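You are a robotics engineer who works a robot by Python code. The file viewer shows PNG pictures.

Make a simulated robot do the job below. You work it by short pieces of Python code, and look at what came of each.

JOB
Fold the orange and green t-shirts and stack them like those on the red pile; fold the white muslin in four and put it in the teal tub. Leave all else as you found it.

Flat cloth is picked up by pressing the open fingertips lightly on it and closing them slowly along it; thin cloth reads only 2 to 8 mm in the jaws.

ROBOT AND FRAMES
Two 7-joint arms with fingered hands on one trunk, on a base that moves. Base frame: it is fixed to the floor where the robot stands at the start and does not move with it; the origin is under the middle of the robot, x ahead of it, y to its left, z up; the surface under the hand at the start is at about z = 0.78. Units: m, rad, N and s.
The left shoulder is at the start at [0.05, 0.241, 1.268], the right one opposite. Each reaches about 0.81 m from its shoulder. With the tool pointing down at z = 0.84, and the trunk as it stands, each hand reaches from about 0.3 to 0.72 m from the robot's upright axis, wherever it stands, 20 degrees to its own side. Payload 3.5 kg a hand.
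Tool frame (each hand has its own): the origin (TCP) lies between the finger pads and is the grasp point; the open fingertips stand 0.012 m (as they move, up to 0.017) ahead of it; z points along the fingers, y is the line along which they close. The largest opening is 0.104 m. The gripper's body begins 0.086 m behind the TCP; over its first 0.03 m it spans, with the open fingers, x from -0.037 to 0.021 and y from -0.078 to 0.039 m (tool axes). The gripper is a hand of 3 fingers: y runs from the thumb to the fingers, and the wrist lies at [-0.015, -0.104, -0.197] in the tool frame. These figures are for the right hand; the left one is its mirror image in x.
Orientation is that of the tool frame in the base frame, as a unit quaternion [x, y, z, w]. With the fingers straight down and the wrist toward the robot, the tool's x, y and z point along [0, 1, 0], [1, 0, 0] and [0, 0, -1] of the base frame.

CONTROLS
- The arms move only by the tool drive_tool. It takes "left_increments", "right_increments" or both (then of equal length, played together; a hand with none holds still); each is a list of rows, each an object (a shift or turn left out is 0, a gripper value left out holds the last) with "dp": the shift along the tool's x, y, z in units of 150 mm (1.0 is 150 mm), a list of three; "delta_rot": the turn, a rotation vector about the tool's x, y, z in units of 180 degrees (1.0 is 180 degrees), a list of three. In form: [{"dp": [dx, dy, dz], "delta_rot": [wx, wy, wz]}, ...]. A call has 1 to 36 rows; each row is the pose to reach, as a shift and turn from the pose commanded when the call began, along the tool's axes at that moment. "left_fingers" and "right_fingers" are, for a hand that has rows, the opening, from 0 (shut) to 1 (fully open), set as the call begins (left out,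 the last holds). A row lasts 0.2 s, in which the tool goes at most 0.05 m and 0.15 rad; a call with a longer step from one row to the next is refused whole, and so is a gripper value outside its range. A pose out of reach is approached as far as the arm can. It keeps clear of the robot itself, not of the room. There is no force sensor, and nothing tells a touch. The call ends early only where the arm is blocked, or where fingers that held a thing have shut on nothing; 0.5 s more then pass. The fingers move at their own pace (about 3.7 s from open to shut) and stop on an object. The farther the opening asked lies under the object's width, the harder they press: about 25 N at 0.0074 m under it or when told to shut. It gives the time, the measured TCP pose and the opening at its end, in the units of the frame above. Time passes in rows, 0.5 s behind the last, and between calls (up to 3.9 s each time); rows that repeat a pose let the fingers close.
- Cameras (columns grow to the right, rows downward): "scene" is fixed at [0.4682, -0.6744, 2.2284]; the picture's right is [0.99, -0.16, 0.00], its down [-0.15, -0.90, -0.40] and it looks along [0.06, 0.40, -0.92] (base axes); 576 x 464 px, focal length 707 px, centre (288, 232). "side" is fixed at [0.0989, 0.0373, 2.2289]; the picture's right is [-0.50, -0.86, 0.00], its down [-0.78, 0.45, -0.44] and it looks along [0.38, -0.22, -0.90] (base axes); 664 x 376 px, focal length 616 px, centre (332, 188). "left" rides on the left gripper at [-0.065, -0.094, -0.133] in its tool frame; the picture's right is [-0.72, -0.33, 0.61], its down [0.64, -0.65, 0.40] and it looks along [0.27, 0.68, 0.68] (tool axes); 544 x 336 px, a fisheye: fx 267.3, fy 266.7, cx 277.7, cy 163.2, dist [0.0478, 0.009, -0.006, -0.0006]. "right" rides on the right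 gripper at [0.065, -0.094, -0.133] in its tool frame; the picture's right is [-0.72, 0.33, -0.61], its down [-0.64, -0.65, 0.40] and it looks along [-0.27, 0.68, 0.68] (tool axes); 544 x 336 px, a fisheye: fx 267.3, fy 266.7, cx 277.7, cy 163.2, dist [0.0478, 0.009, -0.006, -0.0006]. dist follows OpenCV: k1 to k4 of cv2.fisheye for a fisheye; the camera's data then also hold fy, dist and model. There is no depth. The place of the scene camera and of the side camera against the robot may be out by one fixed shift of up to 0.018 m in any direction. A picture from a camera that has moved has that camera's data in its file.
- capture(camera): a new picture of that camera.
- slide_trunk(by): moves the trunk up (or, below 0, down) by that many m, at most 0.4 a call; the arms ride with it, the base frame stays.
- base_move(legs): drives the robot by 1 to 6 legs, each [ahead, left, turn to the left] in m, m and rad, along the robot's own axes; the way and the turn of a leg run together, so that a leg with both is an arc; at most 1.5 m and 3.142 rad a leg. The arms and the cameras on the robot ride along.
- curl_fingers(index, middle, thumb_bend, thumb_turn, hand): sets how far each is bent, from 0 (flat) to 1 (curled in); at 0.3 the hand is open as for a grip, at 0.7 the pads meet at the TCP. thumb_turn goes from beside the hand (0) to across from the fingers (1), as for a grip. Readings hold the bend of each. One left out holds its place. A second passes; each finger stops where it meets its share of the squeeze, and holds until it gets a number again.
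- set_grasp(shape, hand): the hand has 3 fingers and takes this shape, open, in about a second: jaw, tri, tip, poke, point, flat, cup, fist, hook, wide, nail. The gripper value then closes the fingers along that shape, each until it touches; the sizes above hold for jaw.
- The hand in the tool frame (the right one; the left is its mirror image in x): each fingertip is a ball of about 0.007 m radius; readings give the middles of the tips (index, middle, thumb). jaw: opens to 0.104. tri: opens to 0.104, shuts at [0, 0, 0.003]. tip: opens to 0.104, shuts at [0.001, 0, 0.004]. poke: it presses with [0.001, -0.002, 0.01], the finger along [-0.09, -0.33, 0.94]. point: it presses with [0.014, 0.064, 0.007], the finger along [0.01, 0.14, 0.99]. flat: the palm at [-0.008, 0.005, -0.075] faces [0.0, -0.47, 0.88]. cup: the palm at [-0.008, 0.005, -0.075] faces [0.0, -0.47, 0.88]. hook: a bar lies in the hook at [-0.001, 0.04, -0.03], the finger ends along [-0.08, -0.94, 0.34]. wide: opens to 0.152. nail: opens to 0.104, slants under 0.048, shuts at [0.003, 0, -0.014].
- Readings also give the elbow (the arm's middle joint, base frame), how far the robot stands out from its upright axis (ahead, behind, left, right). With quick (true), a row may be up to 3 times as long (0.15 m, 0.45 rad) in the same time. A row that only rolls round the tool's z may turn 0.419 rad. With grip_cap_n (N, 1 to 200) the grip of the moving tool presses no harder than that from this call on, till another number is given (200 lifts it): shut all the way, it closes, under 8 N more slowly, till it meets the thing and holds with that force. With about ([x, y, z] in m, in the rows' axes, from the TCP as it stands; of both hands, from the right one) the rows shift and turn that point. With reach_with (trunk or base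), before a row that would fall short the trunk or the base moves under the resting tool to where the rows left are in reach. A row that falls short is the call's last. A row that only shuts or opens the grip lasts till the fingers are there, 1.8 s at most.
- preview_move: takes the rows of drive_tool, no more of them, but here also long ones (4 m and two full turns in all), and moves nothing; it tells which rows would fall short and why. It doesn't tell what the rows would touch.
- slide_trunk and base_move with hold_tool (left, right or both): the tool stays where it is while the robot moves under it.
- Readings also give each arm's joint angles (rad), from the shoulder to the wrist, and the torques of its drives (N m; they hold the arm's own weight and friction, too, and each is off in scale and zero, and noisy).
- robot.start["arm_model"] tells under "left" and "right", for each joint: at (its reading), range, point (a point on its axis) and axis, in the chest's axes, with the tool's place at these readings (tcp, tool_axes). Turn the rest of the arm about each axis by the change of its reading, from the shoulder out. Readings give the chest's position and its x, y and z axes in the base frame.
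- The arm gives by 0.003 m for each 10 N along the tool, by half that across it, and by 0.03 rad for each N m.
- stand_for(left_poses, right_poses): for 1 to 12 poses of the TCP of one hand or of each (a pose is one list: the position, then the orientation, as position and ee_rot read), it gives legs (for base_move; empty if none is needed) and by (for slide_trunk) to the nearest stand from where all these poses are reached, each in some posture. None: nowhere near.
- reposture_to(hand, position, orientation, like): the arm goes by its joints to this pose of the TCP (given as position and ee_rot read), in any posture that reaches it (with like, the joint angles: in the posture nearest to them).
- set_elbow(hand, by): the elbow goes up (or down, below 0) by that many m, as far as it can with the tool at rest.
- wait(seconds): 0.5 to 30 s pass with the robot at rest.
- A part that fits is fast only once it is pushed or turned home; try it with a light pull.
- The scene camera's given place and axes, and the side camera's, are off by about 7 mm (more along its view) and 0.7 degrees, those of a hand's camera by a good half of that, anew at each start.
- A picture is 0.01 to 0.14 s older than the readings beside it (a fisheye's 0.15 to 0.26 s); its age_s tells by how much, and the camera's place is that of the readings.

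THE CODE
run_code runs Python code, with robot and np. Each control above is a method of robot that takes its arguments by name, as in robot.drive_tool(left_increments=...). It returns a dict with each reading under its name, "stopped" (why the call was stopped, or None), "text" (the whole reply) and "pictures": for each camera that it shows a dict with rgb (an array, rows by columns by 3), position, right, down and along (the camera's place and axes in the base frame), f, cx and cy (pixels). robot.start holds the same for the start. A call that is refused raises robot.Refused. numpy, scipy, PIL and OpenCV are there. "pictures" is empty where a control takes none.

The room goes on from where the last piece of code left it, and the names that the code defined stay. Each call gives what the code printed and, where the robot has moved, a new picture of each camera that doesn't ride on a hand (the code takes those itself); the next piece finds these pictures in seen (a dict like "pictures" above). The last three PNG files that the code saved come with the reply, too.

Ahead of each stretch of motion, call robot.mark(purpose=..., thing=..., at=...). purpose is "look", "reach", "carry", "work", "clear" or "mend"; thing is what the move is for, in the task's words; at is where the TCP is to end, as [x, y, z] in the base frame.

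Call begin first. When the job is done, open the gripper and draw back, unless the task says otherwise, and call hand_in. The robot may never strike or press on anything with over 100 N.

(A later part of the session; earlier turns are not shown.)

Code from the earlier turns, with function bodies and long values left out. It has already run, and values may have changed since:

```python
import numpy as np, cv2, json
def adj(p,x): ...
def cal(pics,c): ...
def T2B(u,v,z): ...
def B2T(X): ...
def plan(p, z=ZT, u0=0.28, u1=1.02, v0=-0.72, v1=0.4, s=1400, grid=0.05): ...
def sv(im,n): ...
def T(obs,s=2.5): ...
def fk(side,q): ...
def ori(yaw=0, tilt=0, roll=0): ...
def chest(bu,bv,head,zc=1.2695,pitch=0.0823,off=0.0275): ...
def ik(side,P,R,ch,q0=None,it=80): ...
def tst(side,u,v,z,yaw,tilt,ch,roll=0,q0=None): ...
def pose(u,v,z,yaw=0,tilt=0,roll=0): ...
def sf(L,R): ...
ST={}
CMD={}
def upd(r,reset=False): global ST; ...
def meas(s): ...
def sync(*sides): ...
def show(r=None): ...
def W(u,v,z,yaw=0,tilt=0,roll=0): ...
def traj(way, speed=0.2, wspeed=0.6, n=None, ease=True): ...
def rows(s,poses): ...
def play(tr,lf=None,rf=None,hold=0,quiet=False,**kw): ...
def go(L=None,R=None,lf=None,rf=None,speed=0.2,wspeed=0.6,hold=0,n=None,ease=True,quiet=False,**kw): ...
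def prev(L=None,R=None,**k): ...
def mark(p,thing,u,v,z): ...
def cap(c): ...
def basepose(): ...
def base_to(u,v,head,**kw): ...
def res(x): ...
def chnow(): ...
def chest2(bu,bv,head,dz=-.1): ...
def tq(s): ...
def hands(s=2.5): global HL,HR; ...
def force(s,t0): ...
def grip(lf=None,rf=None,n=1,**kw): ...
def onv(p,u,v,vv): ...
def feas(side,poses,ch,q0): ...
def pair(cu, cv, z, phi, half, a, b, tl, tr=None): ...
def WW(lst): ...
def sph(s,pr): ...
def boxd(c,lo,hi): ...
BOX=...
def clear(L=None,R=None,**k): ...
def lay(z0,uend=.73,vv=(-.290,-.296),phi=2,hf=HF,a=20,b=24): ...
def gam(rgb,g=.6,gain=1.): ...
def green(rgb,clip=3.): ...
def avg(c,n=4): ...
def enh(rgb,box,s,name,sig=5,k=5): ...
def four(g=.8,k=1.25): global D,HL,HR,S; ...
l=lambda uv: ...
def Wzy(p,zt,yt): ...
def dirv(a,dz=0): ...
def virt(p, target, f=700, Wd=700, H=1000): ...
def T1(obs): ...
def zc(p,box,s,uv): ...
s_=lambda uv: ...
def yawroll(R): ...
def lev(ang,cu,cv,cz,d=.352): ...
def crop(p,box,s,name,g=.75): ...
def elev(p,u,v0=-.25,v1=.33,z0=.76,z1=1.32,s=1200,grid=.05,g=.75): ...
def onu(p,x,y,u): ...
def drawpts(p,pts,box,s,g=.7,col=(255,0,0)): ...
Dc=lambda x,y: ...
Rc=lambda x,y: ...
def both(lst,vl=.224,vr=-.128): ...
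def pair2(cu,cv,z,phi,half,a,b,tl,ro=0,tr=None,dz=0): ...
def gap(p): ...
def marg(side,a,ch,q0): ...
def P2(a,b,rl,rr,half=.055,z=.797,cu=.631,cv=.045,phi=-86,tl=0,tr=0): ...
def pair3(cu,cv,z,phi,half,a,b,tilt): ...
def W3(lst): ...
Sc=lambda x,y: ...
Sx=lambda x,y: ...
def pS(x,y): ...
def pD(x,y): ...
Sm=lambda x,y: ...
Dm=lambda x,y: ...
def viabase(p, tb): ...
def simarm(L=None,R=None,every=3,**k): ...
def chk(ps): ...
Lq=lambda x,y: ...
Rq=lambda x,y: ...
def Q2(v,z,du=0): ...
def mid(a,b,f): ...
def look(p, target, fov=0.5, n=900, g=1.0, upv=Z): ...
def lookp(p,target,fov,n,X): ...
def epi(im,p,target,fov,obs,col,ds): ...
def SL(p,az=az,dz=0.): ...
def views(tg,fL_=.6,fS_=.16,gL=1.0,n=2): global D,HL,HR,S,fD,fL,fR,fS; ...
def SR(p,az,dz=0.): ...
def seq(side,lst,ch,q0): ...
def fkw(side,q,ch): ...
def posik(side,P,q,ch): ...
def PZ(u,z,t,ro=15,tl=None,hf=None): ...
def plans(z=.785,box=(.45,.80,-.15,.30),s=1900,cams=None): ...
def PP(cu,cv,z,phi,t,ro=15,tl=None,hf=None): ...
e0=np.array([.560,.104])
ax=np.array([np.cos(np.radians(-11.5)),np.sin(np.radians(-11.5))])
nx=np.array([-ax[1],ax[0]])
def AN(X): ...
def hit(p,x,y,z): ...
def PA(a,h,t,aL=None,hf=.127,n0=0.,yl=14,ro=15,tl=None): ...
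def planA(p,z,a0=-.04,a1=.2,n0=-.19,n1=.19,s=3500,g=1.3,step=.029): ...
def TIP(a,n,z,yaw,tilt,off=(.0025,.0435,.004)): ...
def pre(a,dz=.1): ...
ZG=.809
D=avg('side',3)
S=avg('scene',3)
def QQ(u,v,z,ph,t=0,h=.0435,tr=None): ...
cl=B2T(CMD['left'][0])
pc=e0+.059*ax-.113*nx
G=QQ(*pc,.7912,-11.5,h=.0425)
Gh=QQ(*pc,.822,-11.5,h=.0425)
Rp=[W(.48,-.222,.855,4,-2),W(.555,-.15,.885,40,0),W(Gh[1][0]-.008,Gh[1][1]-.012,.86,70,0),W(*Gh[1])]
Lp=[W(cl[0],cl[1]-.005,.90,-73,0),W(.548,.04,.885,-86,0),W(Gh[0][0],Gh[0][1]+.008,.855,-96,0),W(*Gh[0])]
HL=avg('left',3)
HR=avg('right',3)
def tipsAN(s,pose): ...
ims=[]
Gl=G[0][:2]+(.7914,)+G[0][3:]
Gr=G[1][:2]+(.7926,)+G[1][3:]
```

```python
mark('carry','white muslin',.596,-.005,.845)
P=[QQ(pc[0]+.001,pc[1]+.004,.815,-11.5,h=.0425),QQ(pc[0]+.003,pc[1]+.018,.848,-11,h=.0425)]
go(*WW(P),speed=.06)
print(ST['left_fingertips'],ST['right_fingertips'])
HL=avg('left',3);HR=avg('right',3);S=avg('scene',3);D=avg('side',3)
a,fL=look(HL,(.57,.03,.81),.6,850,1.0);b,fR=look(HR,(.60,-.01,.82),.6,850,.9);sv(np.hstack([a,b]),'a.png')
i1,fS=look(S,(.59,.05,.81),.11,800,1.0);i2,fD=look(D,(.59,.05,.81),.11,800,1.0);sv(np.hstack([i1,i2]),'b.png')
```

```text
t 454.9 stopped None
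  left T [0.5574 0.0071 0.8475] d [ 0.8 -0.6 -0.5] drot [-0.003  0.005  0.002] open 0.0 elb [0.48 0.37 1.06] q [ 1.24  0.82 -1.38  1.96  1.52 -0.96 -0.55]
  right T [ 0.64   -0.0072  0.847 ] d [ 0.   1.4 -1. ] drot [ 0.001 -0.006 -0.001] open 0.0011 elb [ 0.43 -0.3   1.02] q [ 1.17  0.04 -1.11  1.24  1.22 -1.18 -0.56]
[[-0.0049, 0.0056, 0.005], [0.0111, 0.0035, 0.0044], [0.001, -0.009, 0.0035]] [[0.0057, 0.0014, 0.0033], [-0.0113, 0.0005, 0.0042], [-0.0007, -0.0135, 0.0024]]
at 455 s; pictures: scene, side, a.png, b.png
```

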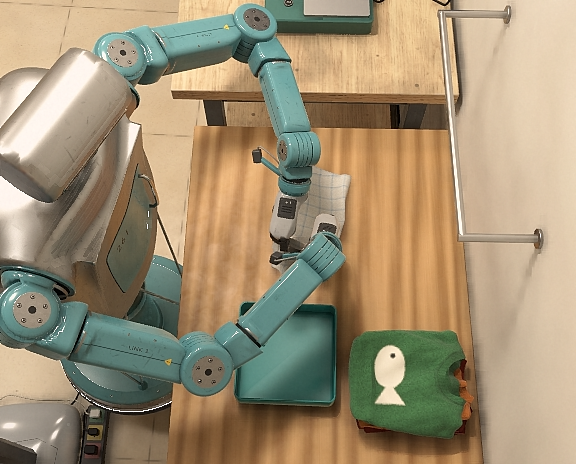

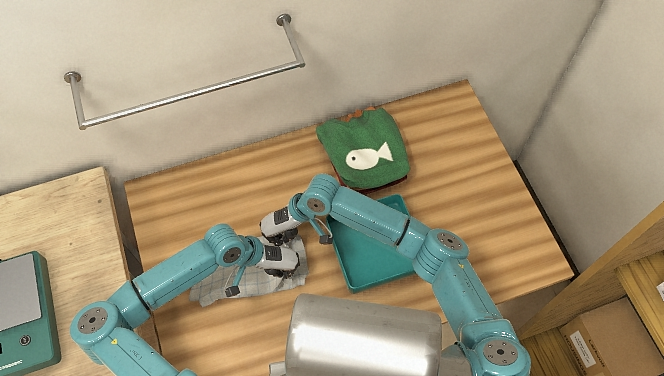

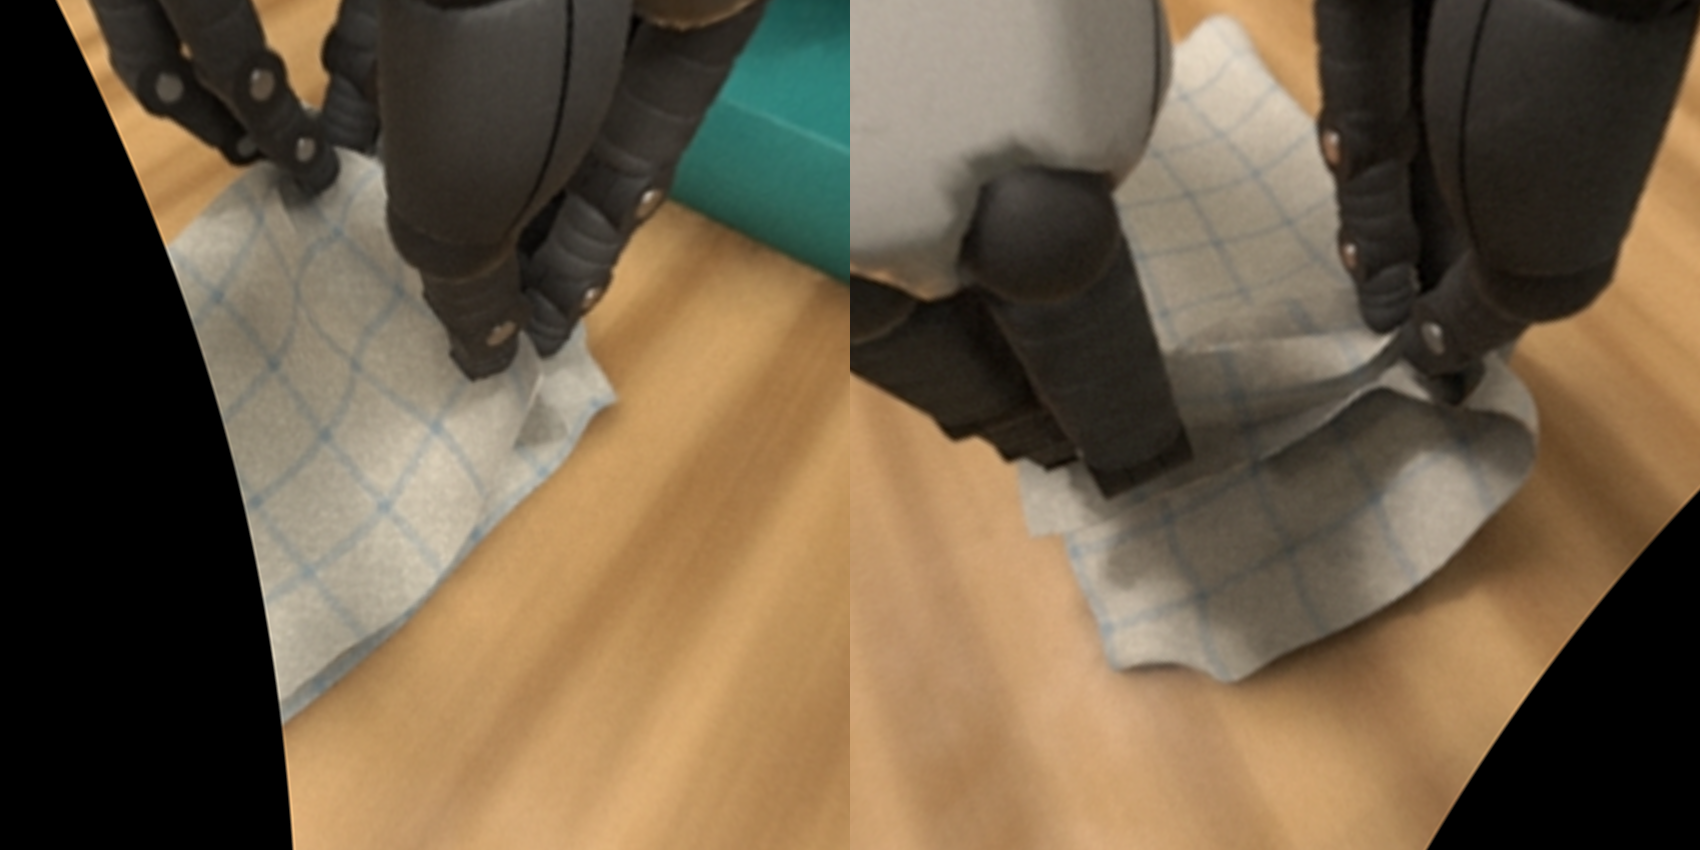

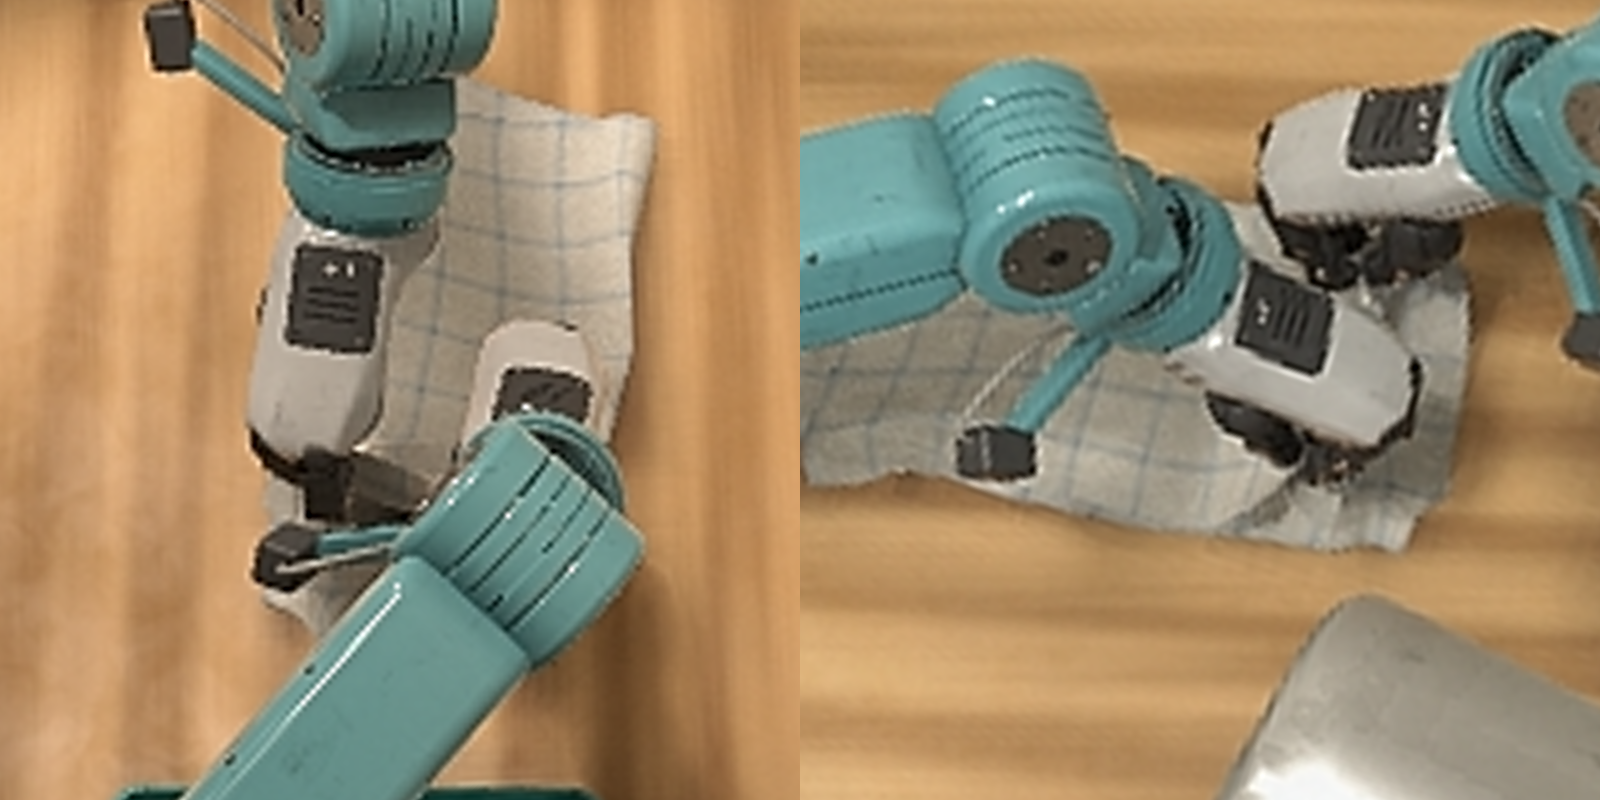

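```python
mark('mend','white muslin',*pc,.795)
Gl2=G[0][:2]+(.7955,)+G[0][3:];Gr2=G[1][:2]+(.7968,)+G[1][3:]
p1=QQ(pc[0]+.001,pc[1]+.004,.815,-11.5,h=.0425)
go([W(*p1[0]),W(*Gl2)],[W(*p1[1]),W(*Gr2)],speed=.06,quiet=True)
grip(lf=.33,rf=.33,quiet=True)
pc2=e0+.059*ax-.108*nx
Gu=QQ(*pc2,.815,-11.5,h=.0425)
go([W(*G[0][:2],.806,*G[0][3:]),W(*Gu[0])],[W(*G[1][:2],.807,*G[1][3:]),W(*Gu[1])],lf=.52,rf=.52,speed=.03)
HL=avg('left',3);HR=avg('right',3);S=avg('scene',3);D=avg('side',3)
def tipview(G,z=.786):
    ims=[]
    for p in(HL,HR):
        im=planA(p,z,a0=-.05,a1=.15,n0=-.2,n1=.0,s=4000,g=1.0)
        for s,g in zip(('left','right'),G):
            an,zz=tipsAN(s,W(*g))
            for a_,n_ in an: cv2.circle(im,(int((0-n_)*4000),int((.15-a_)*4000)),28,(0,200,0),1)
        ims.append(im)
    sv(np.hstack(ims),'a.png');print(tipsAN('left',W(*G[0]))[0],tipsAN('right',W(*G[1]))[0])
tipview(QQ(*pc2,.7912,-11.5,h=.0425))
a,fL=look(HL,(.57,-.01,.79),.6,850,1.0);b,fR=look(HR,(.60,-.03,.79),.6,850,.9);sv(np.hstack([a,b]),'b.png')
```

```text
t 459.5 stopped None
  left T [ 0.5552 -0.0056  0.8148] d [ 0.6 -0.5 -0.2] drot [-0.004  0.003  0.003] open 0.0522 elb [0.49 0.35 1.05] q [ 1.18  0.76 -1.4   1.89  1.46 -0.92 -0.58]
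  right T [ 0.6377 -0.0209  0.8133] d [-0.2  1.2 -1.7] drot [ 0.001 -0.006 -0.001] open 0.0522 elb [ 0.42 -0.31  1.  ] q [ 1.12  0.08 -1.14  1.22  1.22 -1.11 -0.6 ]
[[ 0.0115 -0.1426]
 [ 0.0293 -0.1414]
 [ 0.0155 -0.0729]] [[ 0.0964 -0.0736]
 [ 0.1133 -0.0751]
 [ 0.1007 -0.1423]]
at 460 s; pictures: scene, side, a.png, b.png
```

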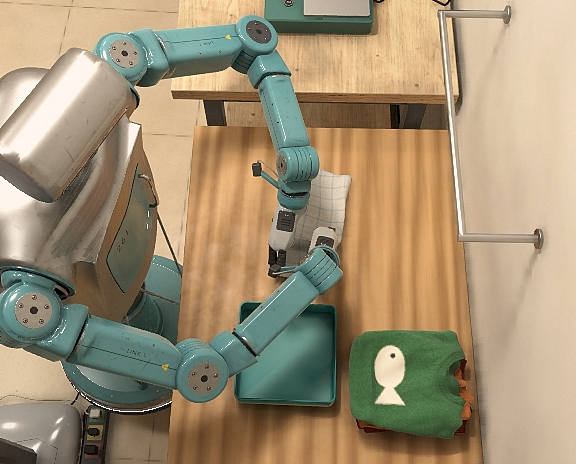

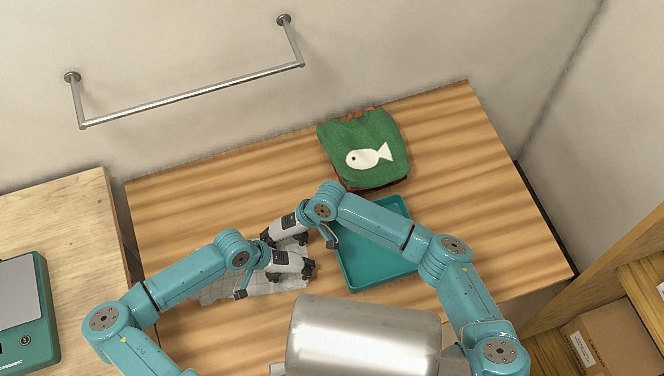

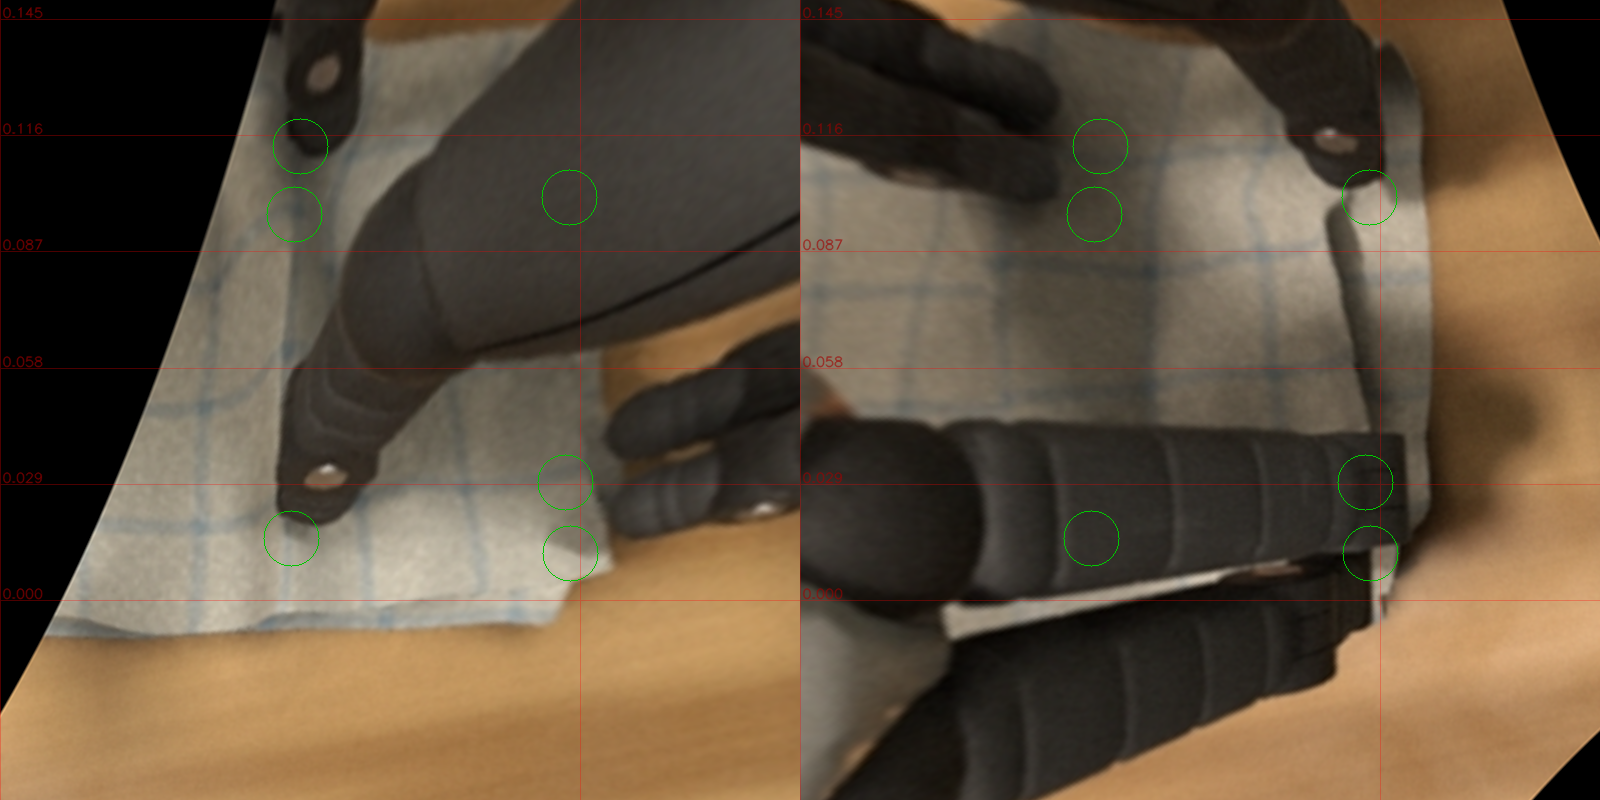

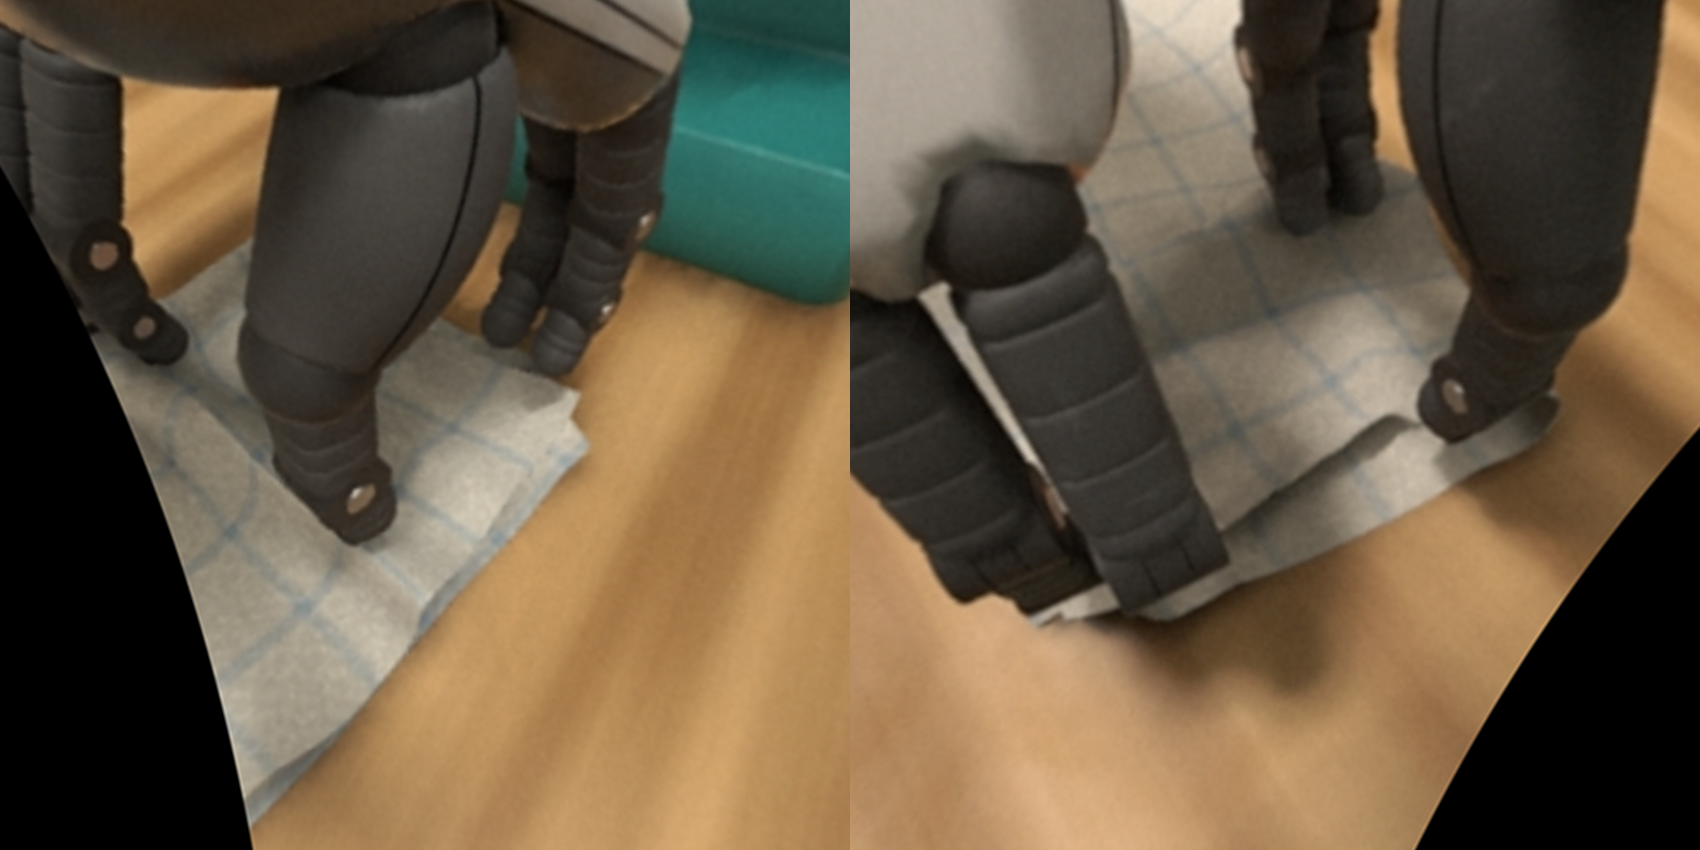

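```python
def ANp(a,n,z,yaw,t=0): 
    p=e0+a*ax+n*nx;return (p[0],p[1],z,yaw,t)
Gl=ANp(.026,-.1145,.7912,-99.5);Gr=ANp(.111,-.112,.7922,76.5)
up_=lambda g,z:g[:2]+(z,)+g[3:]
go([W(*up_(Gl,.808)),W(*Gl)],[W(*up_(Gr,.809)),W(*Gr)],speed=.035)
HL=avg('left',2);HR=avg('right',2)
a,fL=look(HL,(.57,-.02,.79),.5,800,1.0);b,fR=look(HR,(.61,-.04,.79),.5,800,.9);top=np.hstack([a,b])
grip(lf=0,rf=0,grip_cap_n=11)
print(ST['left_fingertips'],ST['right_fingertips'])
HL=avg('left',3);HR=avg('right',3)
a,fL=look(HL,(.57,-.02,.79),.5,800,1.0);b,fR=look(HR,(.61,-.04,.79),.5,800,.9);sv(top,'a.png');sv(np.hstack([a,b]),'b.png')
```

```text
t 461.0 stopped None
  left T [ 0.5635 -0.0144  0.793 ] d [ 0.8 -1.   1.8] drot [-0.005  0.007  0.003] open 0.0518 elb [0.49 0.34 1.04] q [ 1.17  0.72 -1.43  1.8   1.47 -0.88 -0.63]
  right T [ 0.6467 -0.0262  0.7936] d [0.3 1.6 1.4] drot [-0.006 -0.007 -0.003] open 0.0518 elb [ 0.42 -0.3   1.  ] q [ 1.1   0.05 -1.13  1.13  1.24 -1.08 -0.7 ]
t 464.1 stopped None
  left T [ 0.5638 -0.0145  0.7946] d [ 1.1 -1.2  3.4] drot [-0.003  0.007  0.003] open 0.0 elb [0.49 0.34 1.04] q [ 1.17  0.72 -1.43  1.81  1.47 -0.88 -0.62]
  right T [ 0.6461 -0.0259  0.794 ] d [-0.4  1.9  1.8] drot [-0.002 -0.008 -0.001] open 0.0 elb [ 0.42 -0.3   1.  ] q [ 1.11  0.05 -1.13  1.13  1.24 -1.08 -0.69]
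[[-0.0061, 0.0037, 0.0033], [0.0105, 0.0041, 0.0052], [0.0001, -0.0109, 0.0054]] [[0.008, 0.0032, 0.0042], [-0.0121, 0.0036, 0.0041], [0.0003, -0.0126, 0.0035]]
at 464 s; pictures: scene, side, a.png, b.png
```

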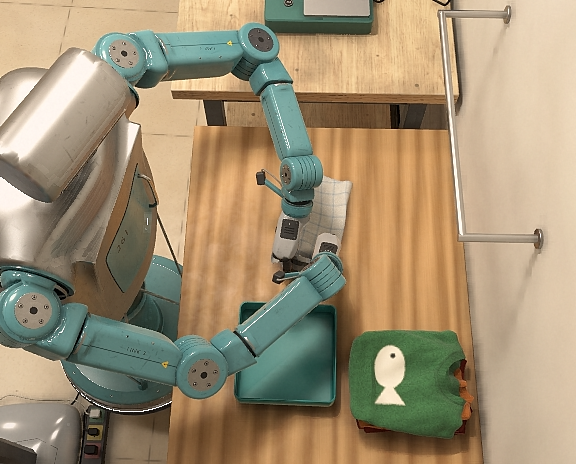

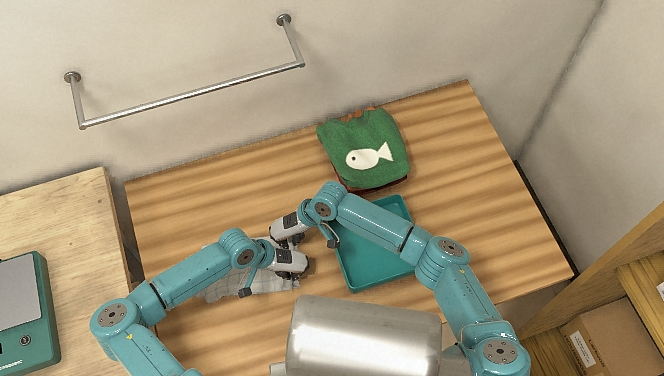

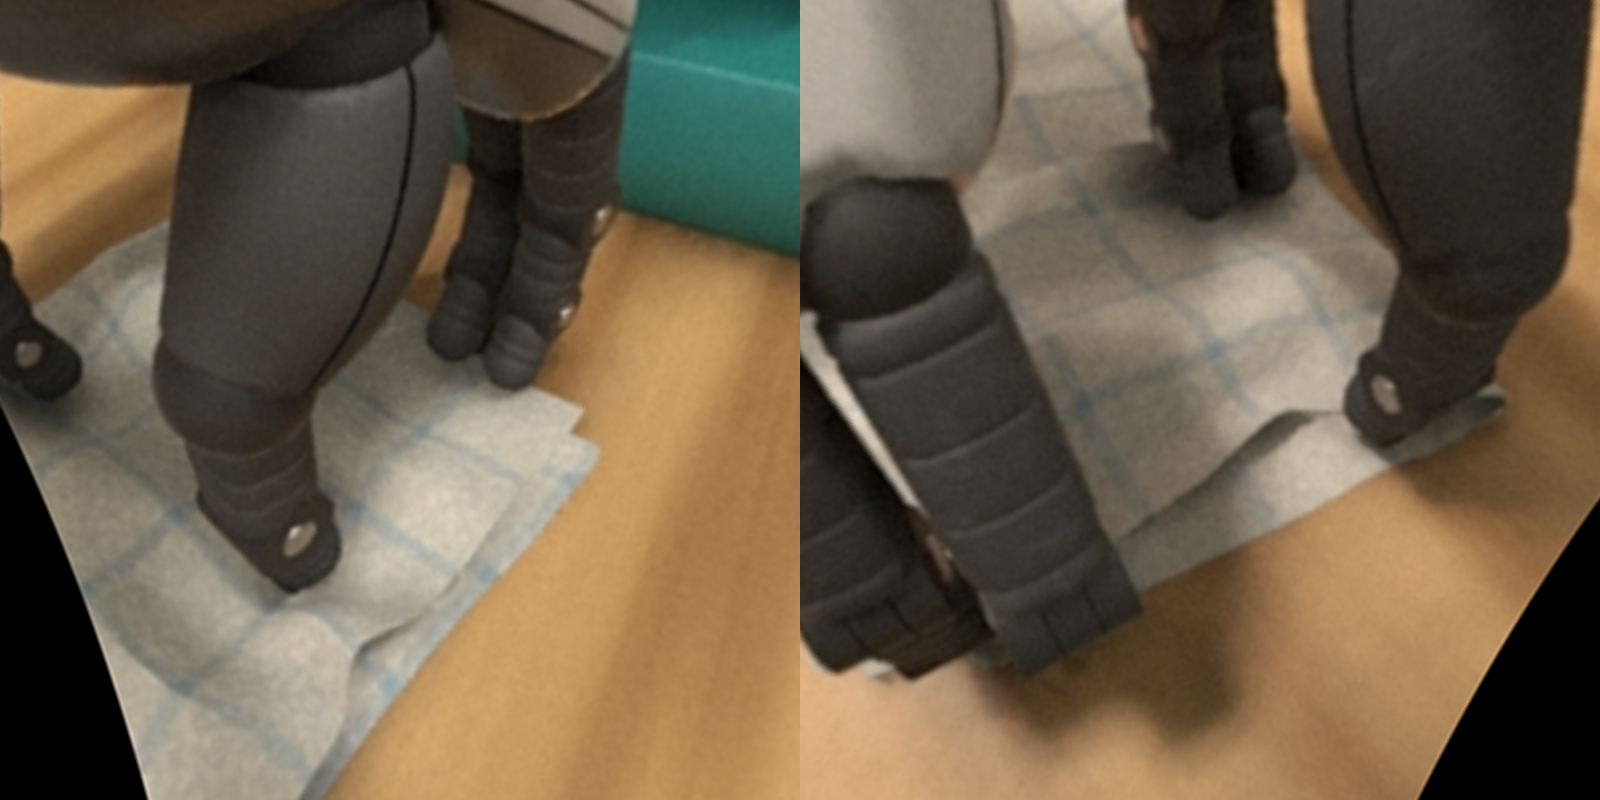

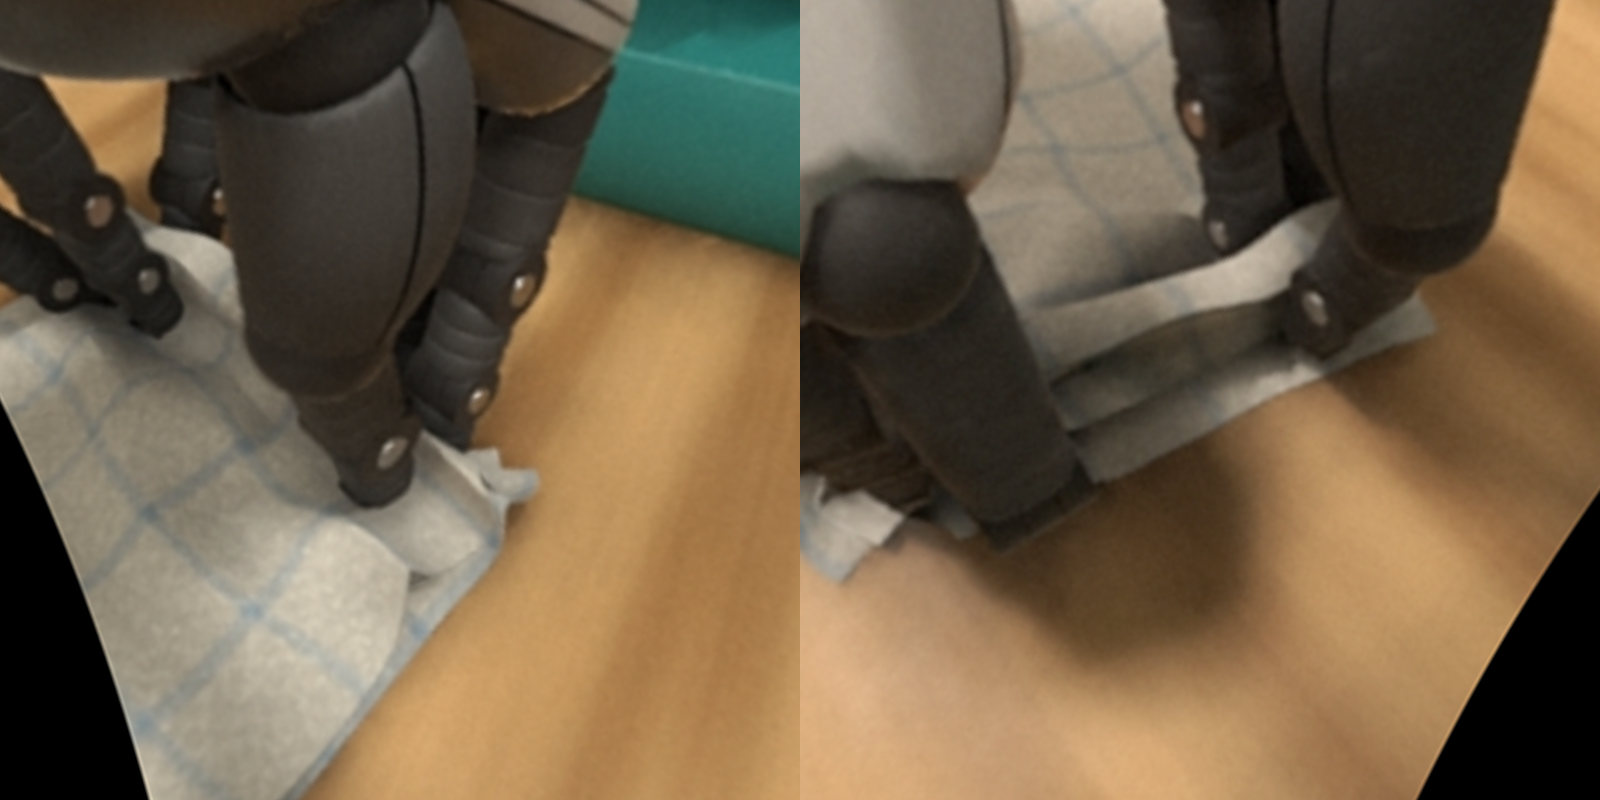

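```python
pg=(np.array(Gl[:2])+np.array(Gr[:2]))/2;print(pg)
def QG(u,v,z,ph,t=0,tr=None,h=.0425,dn=.00125):
    l,r=QQ(u,v,z,ph,t,h,tr);return (l[0],l[1]-dn)+l[2:],(r[0],r[1]+dn)+r[2:]
mark('carry','white muslin',pg[0],pg[1]+.02,.85)
P=[QG(pg[0]+.001,pg[1]+.004,.815,-11.5),QG(pg[0]+.003,pg[1]+.02,.852,-11)]
go(*WW(P),speed=.06)
print(ST['left_fingertips'],ST['right_fingertips'])
HL=avg('left',3);HR=avg('right',3);S=avg('scene',3);D=avg('side',3)
a,fL=look(HL,(.58,.02,.81),.6,850,1.0);b,fR=look(HR,(.61,-.01,.82),.6,850,.9);sv(np.hstack([a,b]),'a.png')
i1,fS=look(S,(.59,.05,.81),.11,800,1.0);i2,fD=look(D,(.59,.05,.81),.11,800,1.0);sv(np.hstack([i1,i2]),'b.png')
```

```text
[ 0.6045 -0.0206]
t 466.2 stopped None
  left T [0.5668 0.0058 0.8517] d [ 0.9 -0.4 -0.3] drot [-0.003  0.005  0.004] open 0.0 elb [0.49 0.36 1.07] q [ 1.25  0.81 -1.36  1.93  1.54 -0.98 -0.57]
  right T [ 0.649  -0.0057  0.8507] d [-0.3  1.8 -1.3] drot [ 0.003 -0.007 -0.001] open 0.0 elb [ 0.43 -0.3   1.02] q [ 1.19  0.02 -1.11  1.18  1.24 -1.17 -0.58]
[[-0.0059, 0.0034, 0.0043], [0.011, 0.0042, 0.0055], [0.0001, -0.0109, 0.0054]] [[0.008, 0.0032, 0.0042], [-0.0121, 0.0036, 0.0041], [0.0003, -0.0126, 0.0035]]
at 466 s; pictures: scene, side, a.png, b.png
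```

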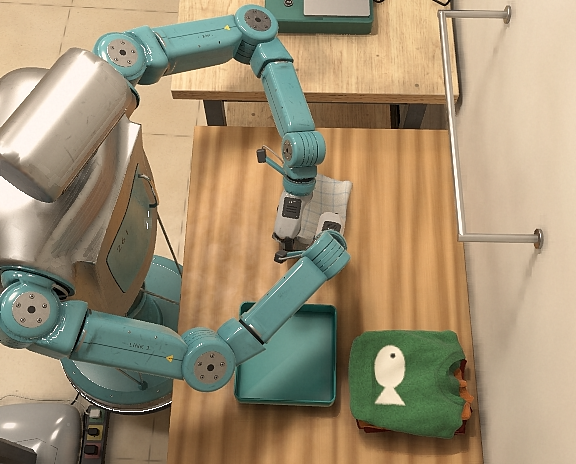

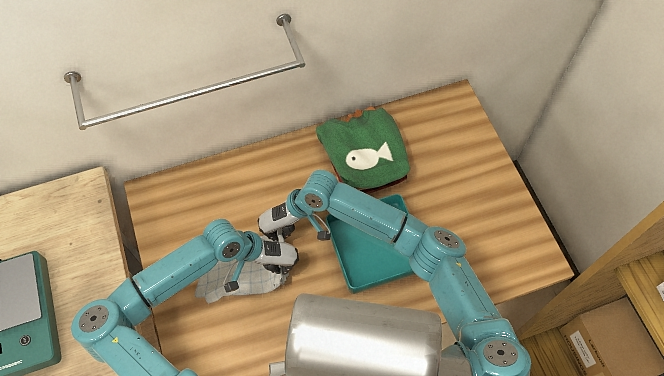

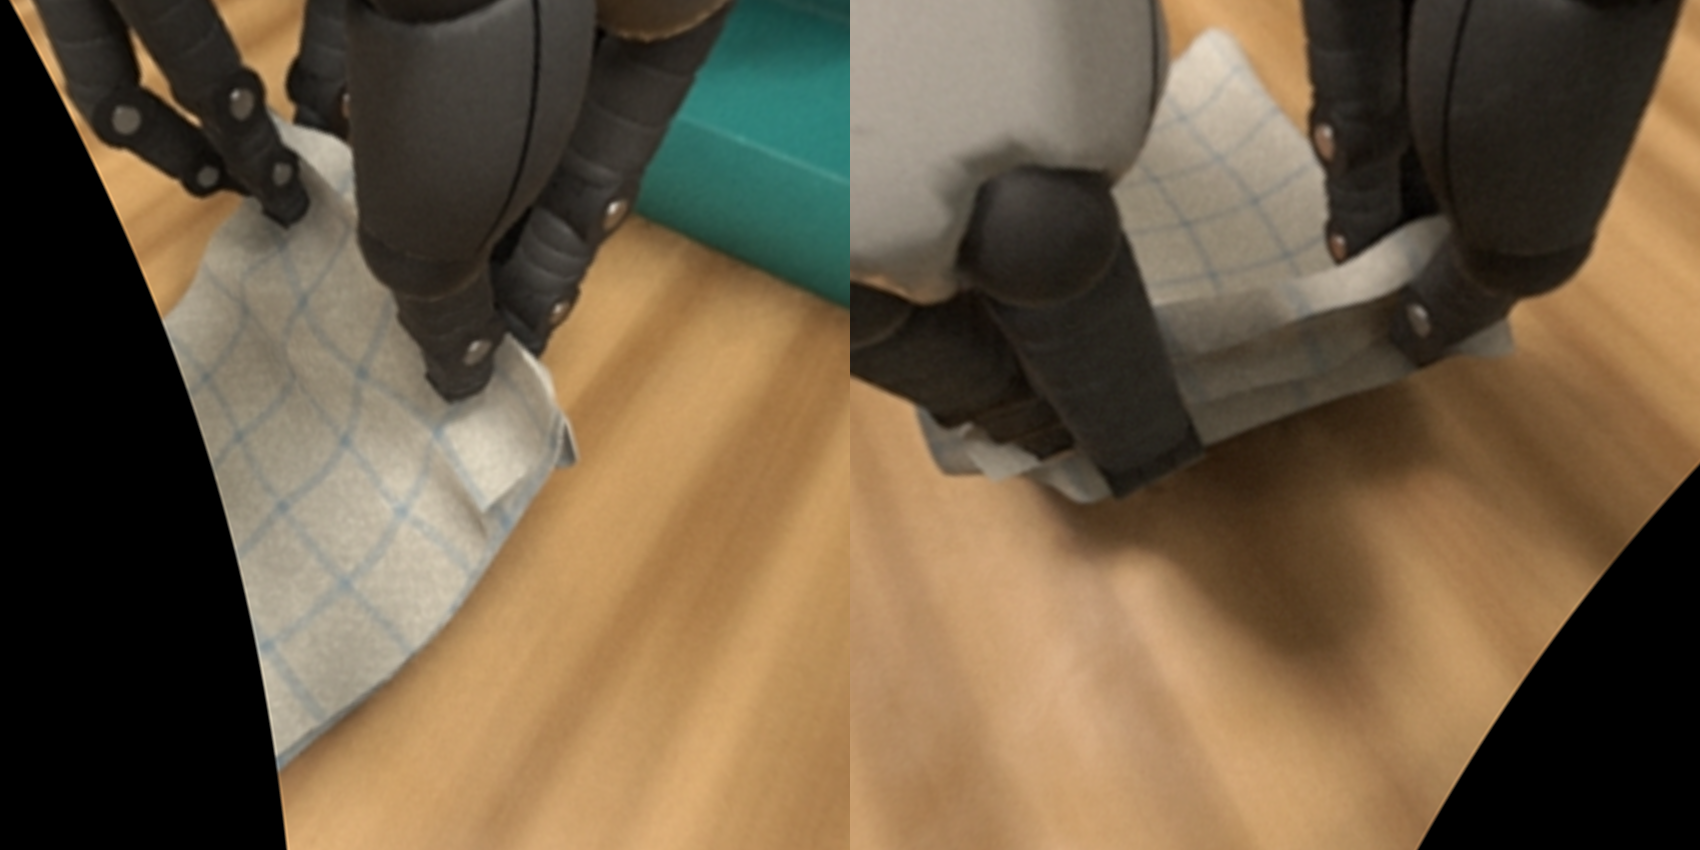

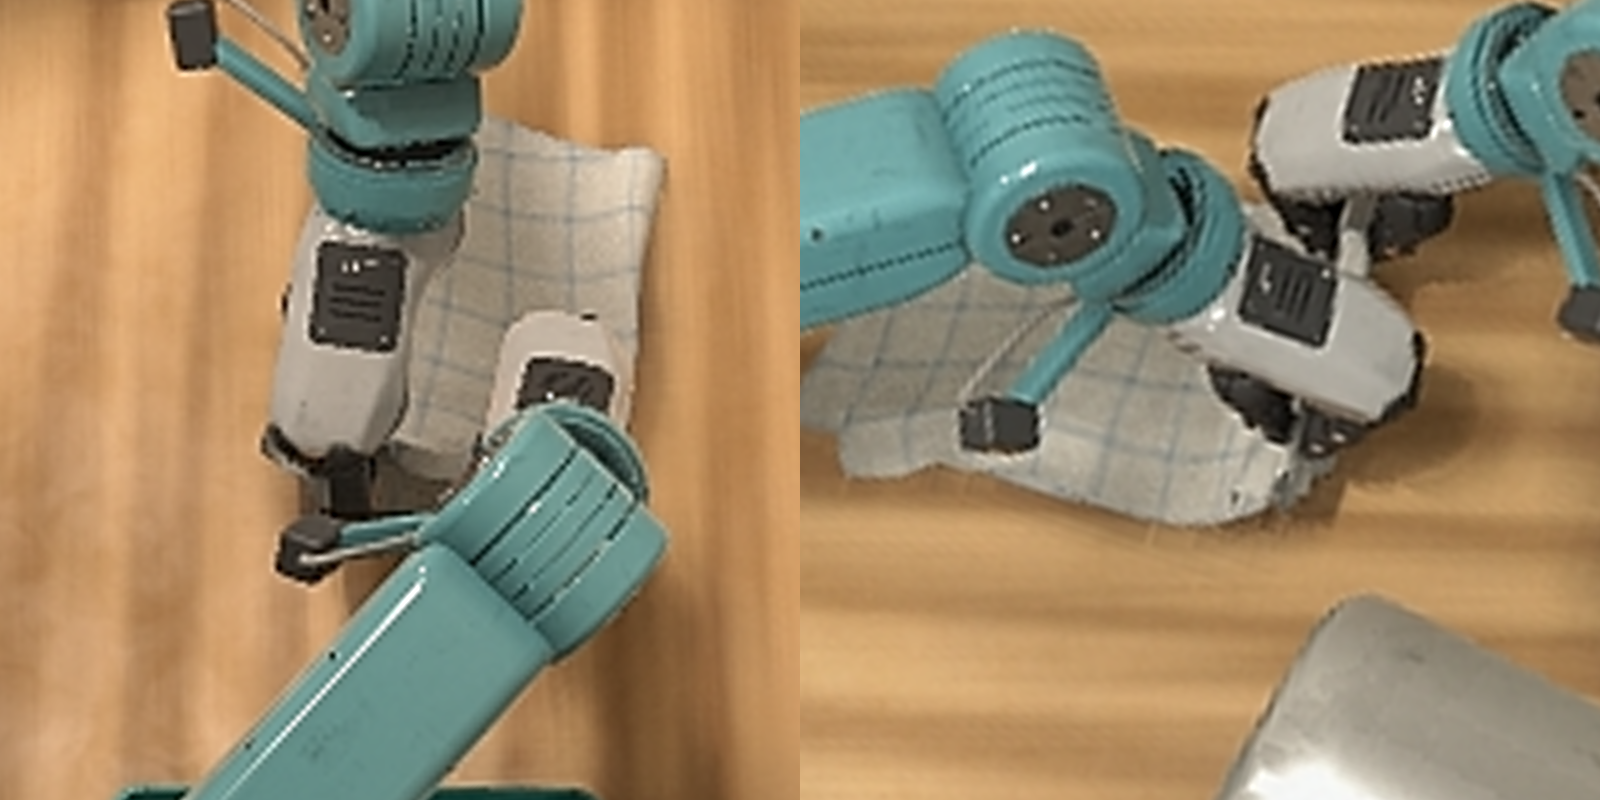

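```python
UT,VT=.571,-.2295
P1=[QG(.603,.012,.95,-9),QG(.595,-.005,1.04,-6),QG(.585,-.08,1.088,-4),QG(.575,-.2,1.092,-2),QG(UT,-.295,1.08,-1)]
P2=[QG(UT,-.297,1.02,-1),QG(UT,-.28,.995,-1),QG(UT,-.22,.945,-1),QG(UT,-.15,.88,-1),QG(UT,-.19,.872,-1,8),QG(UT,-.25,.81,-1,15)]
Lp,Rp=WW(P1+P2);simarm(Lp,Rp,every=3);clear(Lp,Rp);prev(Lp,Rp)
```

```text
left 0.0 [ 1.38  0.87 -1.22  2.06  1.66 -1.15 -0.41] elb [0.49 0.38 1.1 ] wr [0.59 0.12 1.15]
left 0.0 [ 1.63  0.75 -1.14  2.04  1.77 -1.29 -0.15] elb [0.52 0.35 1.15] wr [0.57 0.09 1.25]
left 0.0 [ 1.79  0.39 -1.23  1.83  1.68 -1.26  0.07] elb [0.55 0.24 1.19] wr [ 0.56 -0.02  1.29]
left 0.0 [ 1.85 -0.02 -1.31  1.43  1.6  -1.2   0.1 ] elb [0.54 0.12 1.21] wr [ 0.54 -0.15  1.29]
left 0.0 [ 1.74 -0.13 -1.42  1.31  1.49 -1.07  0.08] elb [0.53 0.08 1.17] wr [ 0.54 -0.19  1.21]
left 0.0 [ 1.55  0.17 -1.48  1.7   1.3  -1.01  0.17] elb [0.55 0.18 1.12] wr [ 0.54 -0.1   1.13]
left 0.0 [ 1.33  0.33 -1.47  1.81  1.12 -0.88  0.1 ] elb [0.53 0.23 1.05] wr [ 0.54 -0.05  1.06]
left 0.0 [ 1.11  0.15 -1.44  1.51  1.03 -0.65 -0.09] elb [0.5  0.18 0.99] wr [ 0.54 -0.1   0.97]
right 0.0 [ 1.42  0.02 -1.16  1.25  1.41 -1.25 -0.46] elb [ 0.46 -0.3   1.08] wr [ 0.64 -0.1   1.15]
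right 0.0 [ 1.66  0.09 -1.15  1.28  1.66 -1.36 -0.46] elb [ 0.46 -0.32  1.16] wr [ 0.64 -0.13  1.25]
right 0.0 [ 1.71  0.37 -1.13  1.4   1.85 -1.47 -0.58] elb [ 0.44 -0.4   1.17] wr [ 0.63 -0.23  1.29]
right 0.0 [ 1.71  0.63 -1.13  1.39  1.99 -1.58 -0.84] elb [ 0.39 -0.47  1.17] wr [ 0.62 -0.36  1.29]
right 0.0 [ 1.59  0.74 -1.18  1.41  1.97 -1.5  -1.01] elb [ 0.37 -0.49  1.14] wr [ 0.62 -0.4   1.21]
right 0.0 [ 1.43  0.61 -1.23  1.51  1.81 -1.29 -0.89] elb [ 0.39 -0.46  1.1 ] wr [ 0.62 -0.31  1.13]
right 0.0 [ 1.36  0.5  -1.3   1.48  1.63 -1.25 -0.82] elb [ 0.4  -0.43  1.07] wr [ 0.62 -0.26  1.08]
right 0.0 [ 1.3   0.55 -1.35  1.39  1.53 -1.26 -0.94] elb [ 0.39 -0.44  1.06] wr [ 0.63 -0.3   1.03]
24 {'hands': (0.018, 1), 'l tubL': (0.046, 23), 'r stack': (0.039, 23), 'r tubL': (0.042, 21)}
24 rows: every row is in reach
left fingertips at the last pose, as now bent (base frame): [[0.47, -0.345, 0.807], [0.486, -0.349, 0.806], [0.478, -0.332, 0.802]]
right fingertips at the last pose, as now bent (base frame): [[0.553, -0.351, 0.804], [0.572, -0.355, 0.804], [0.557, -0.367, 0.809]]
at 466 s; pictures: scene, side
```

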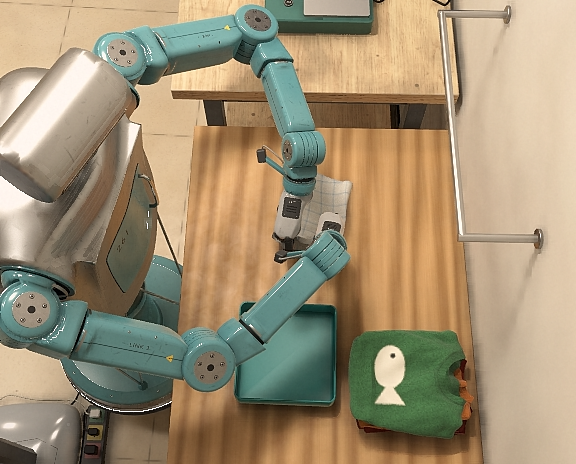

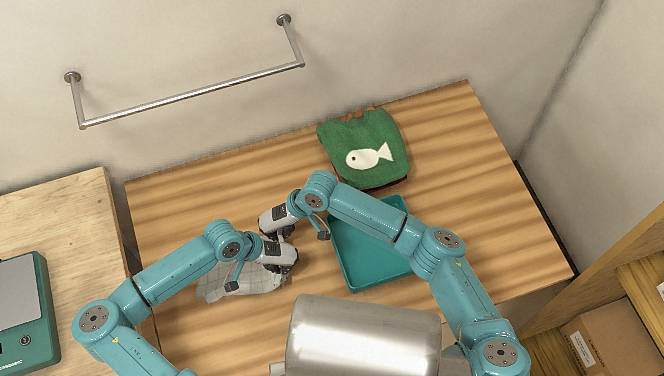

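```python
mark('carry','white muslin',UT,-.295,1.08)
go(*WW(P1),speed=[.11,.11,.11,.11,.08],wspeed=.4)
print(ST['left_fingertips'],ST['right_fingertips'])
```

```text
t 471.9 stopped None
  left T [ 0.5288 -0.295   1.0805] d [0.3 0.5 0.5] drot [0.    0.    0.001] open 0.0 elb [0.52 0.09 1.24] q [ 1.96 -0.14 -1.49  1.25  1.75 -1.04  0.04]
  right T [ 0.6127 -0.293   1.0791] d [-0.8  1.5 -0.9] drot [ 0.001 -0.006 -0.004] open 0.0 elb [ 0.39 -0.46  1.13] q [ 1.51  0.6  -0.78  1.36  1.78 -1.8  -0.89]
[[-0.0059, 0.0034, 0.0043], [0.011, 0.0042, 0.0055], [0.0001, -0.0109, 0.0054]] [[0.008, 0.0032, 0.0042], [-0.0121, 0.0036, 0.0041], [0.0003, -0.0126, 0.0035]]
at 472 s; pictures: scene, side
```

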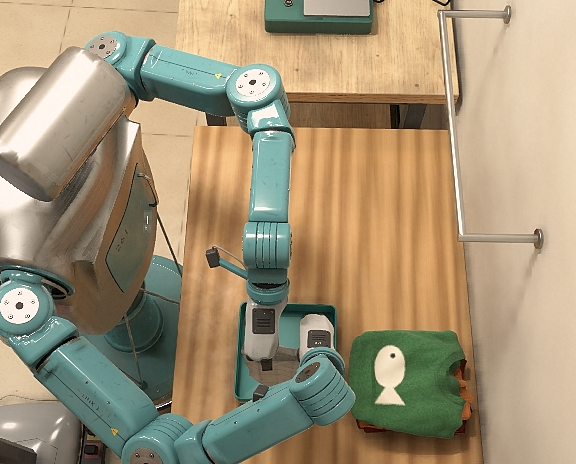

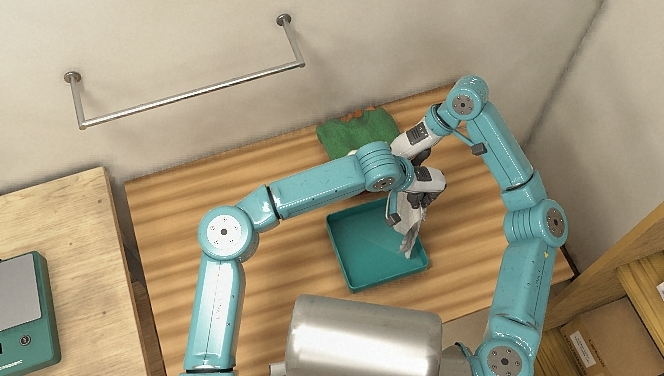

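```python
HL=avg('left',4);HR=avg('right',4);S=avg('scene',4);D=avg('side',4)
tg=(.57,-.29,.93)
a,fL=look(HL,tg,.5,850,1.0);b,fR=look(HR,tg,.5,850,.9);sv(np.hstack([a,b]),'a.png')
i1,fS=look(S,(.57,-.25,.88),.11,800,1.0);i2,fD=look(D,(.57,-.25,.88),.11,800,1.0);sv(np.hstack([i1,i2]),'b.png')
```

```text
at 473 s; pictures: a.png, b.png
```

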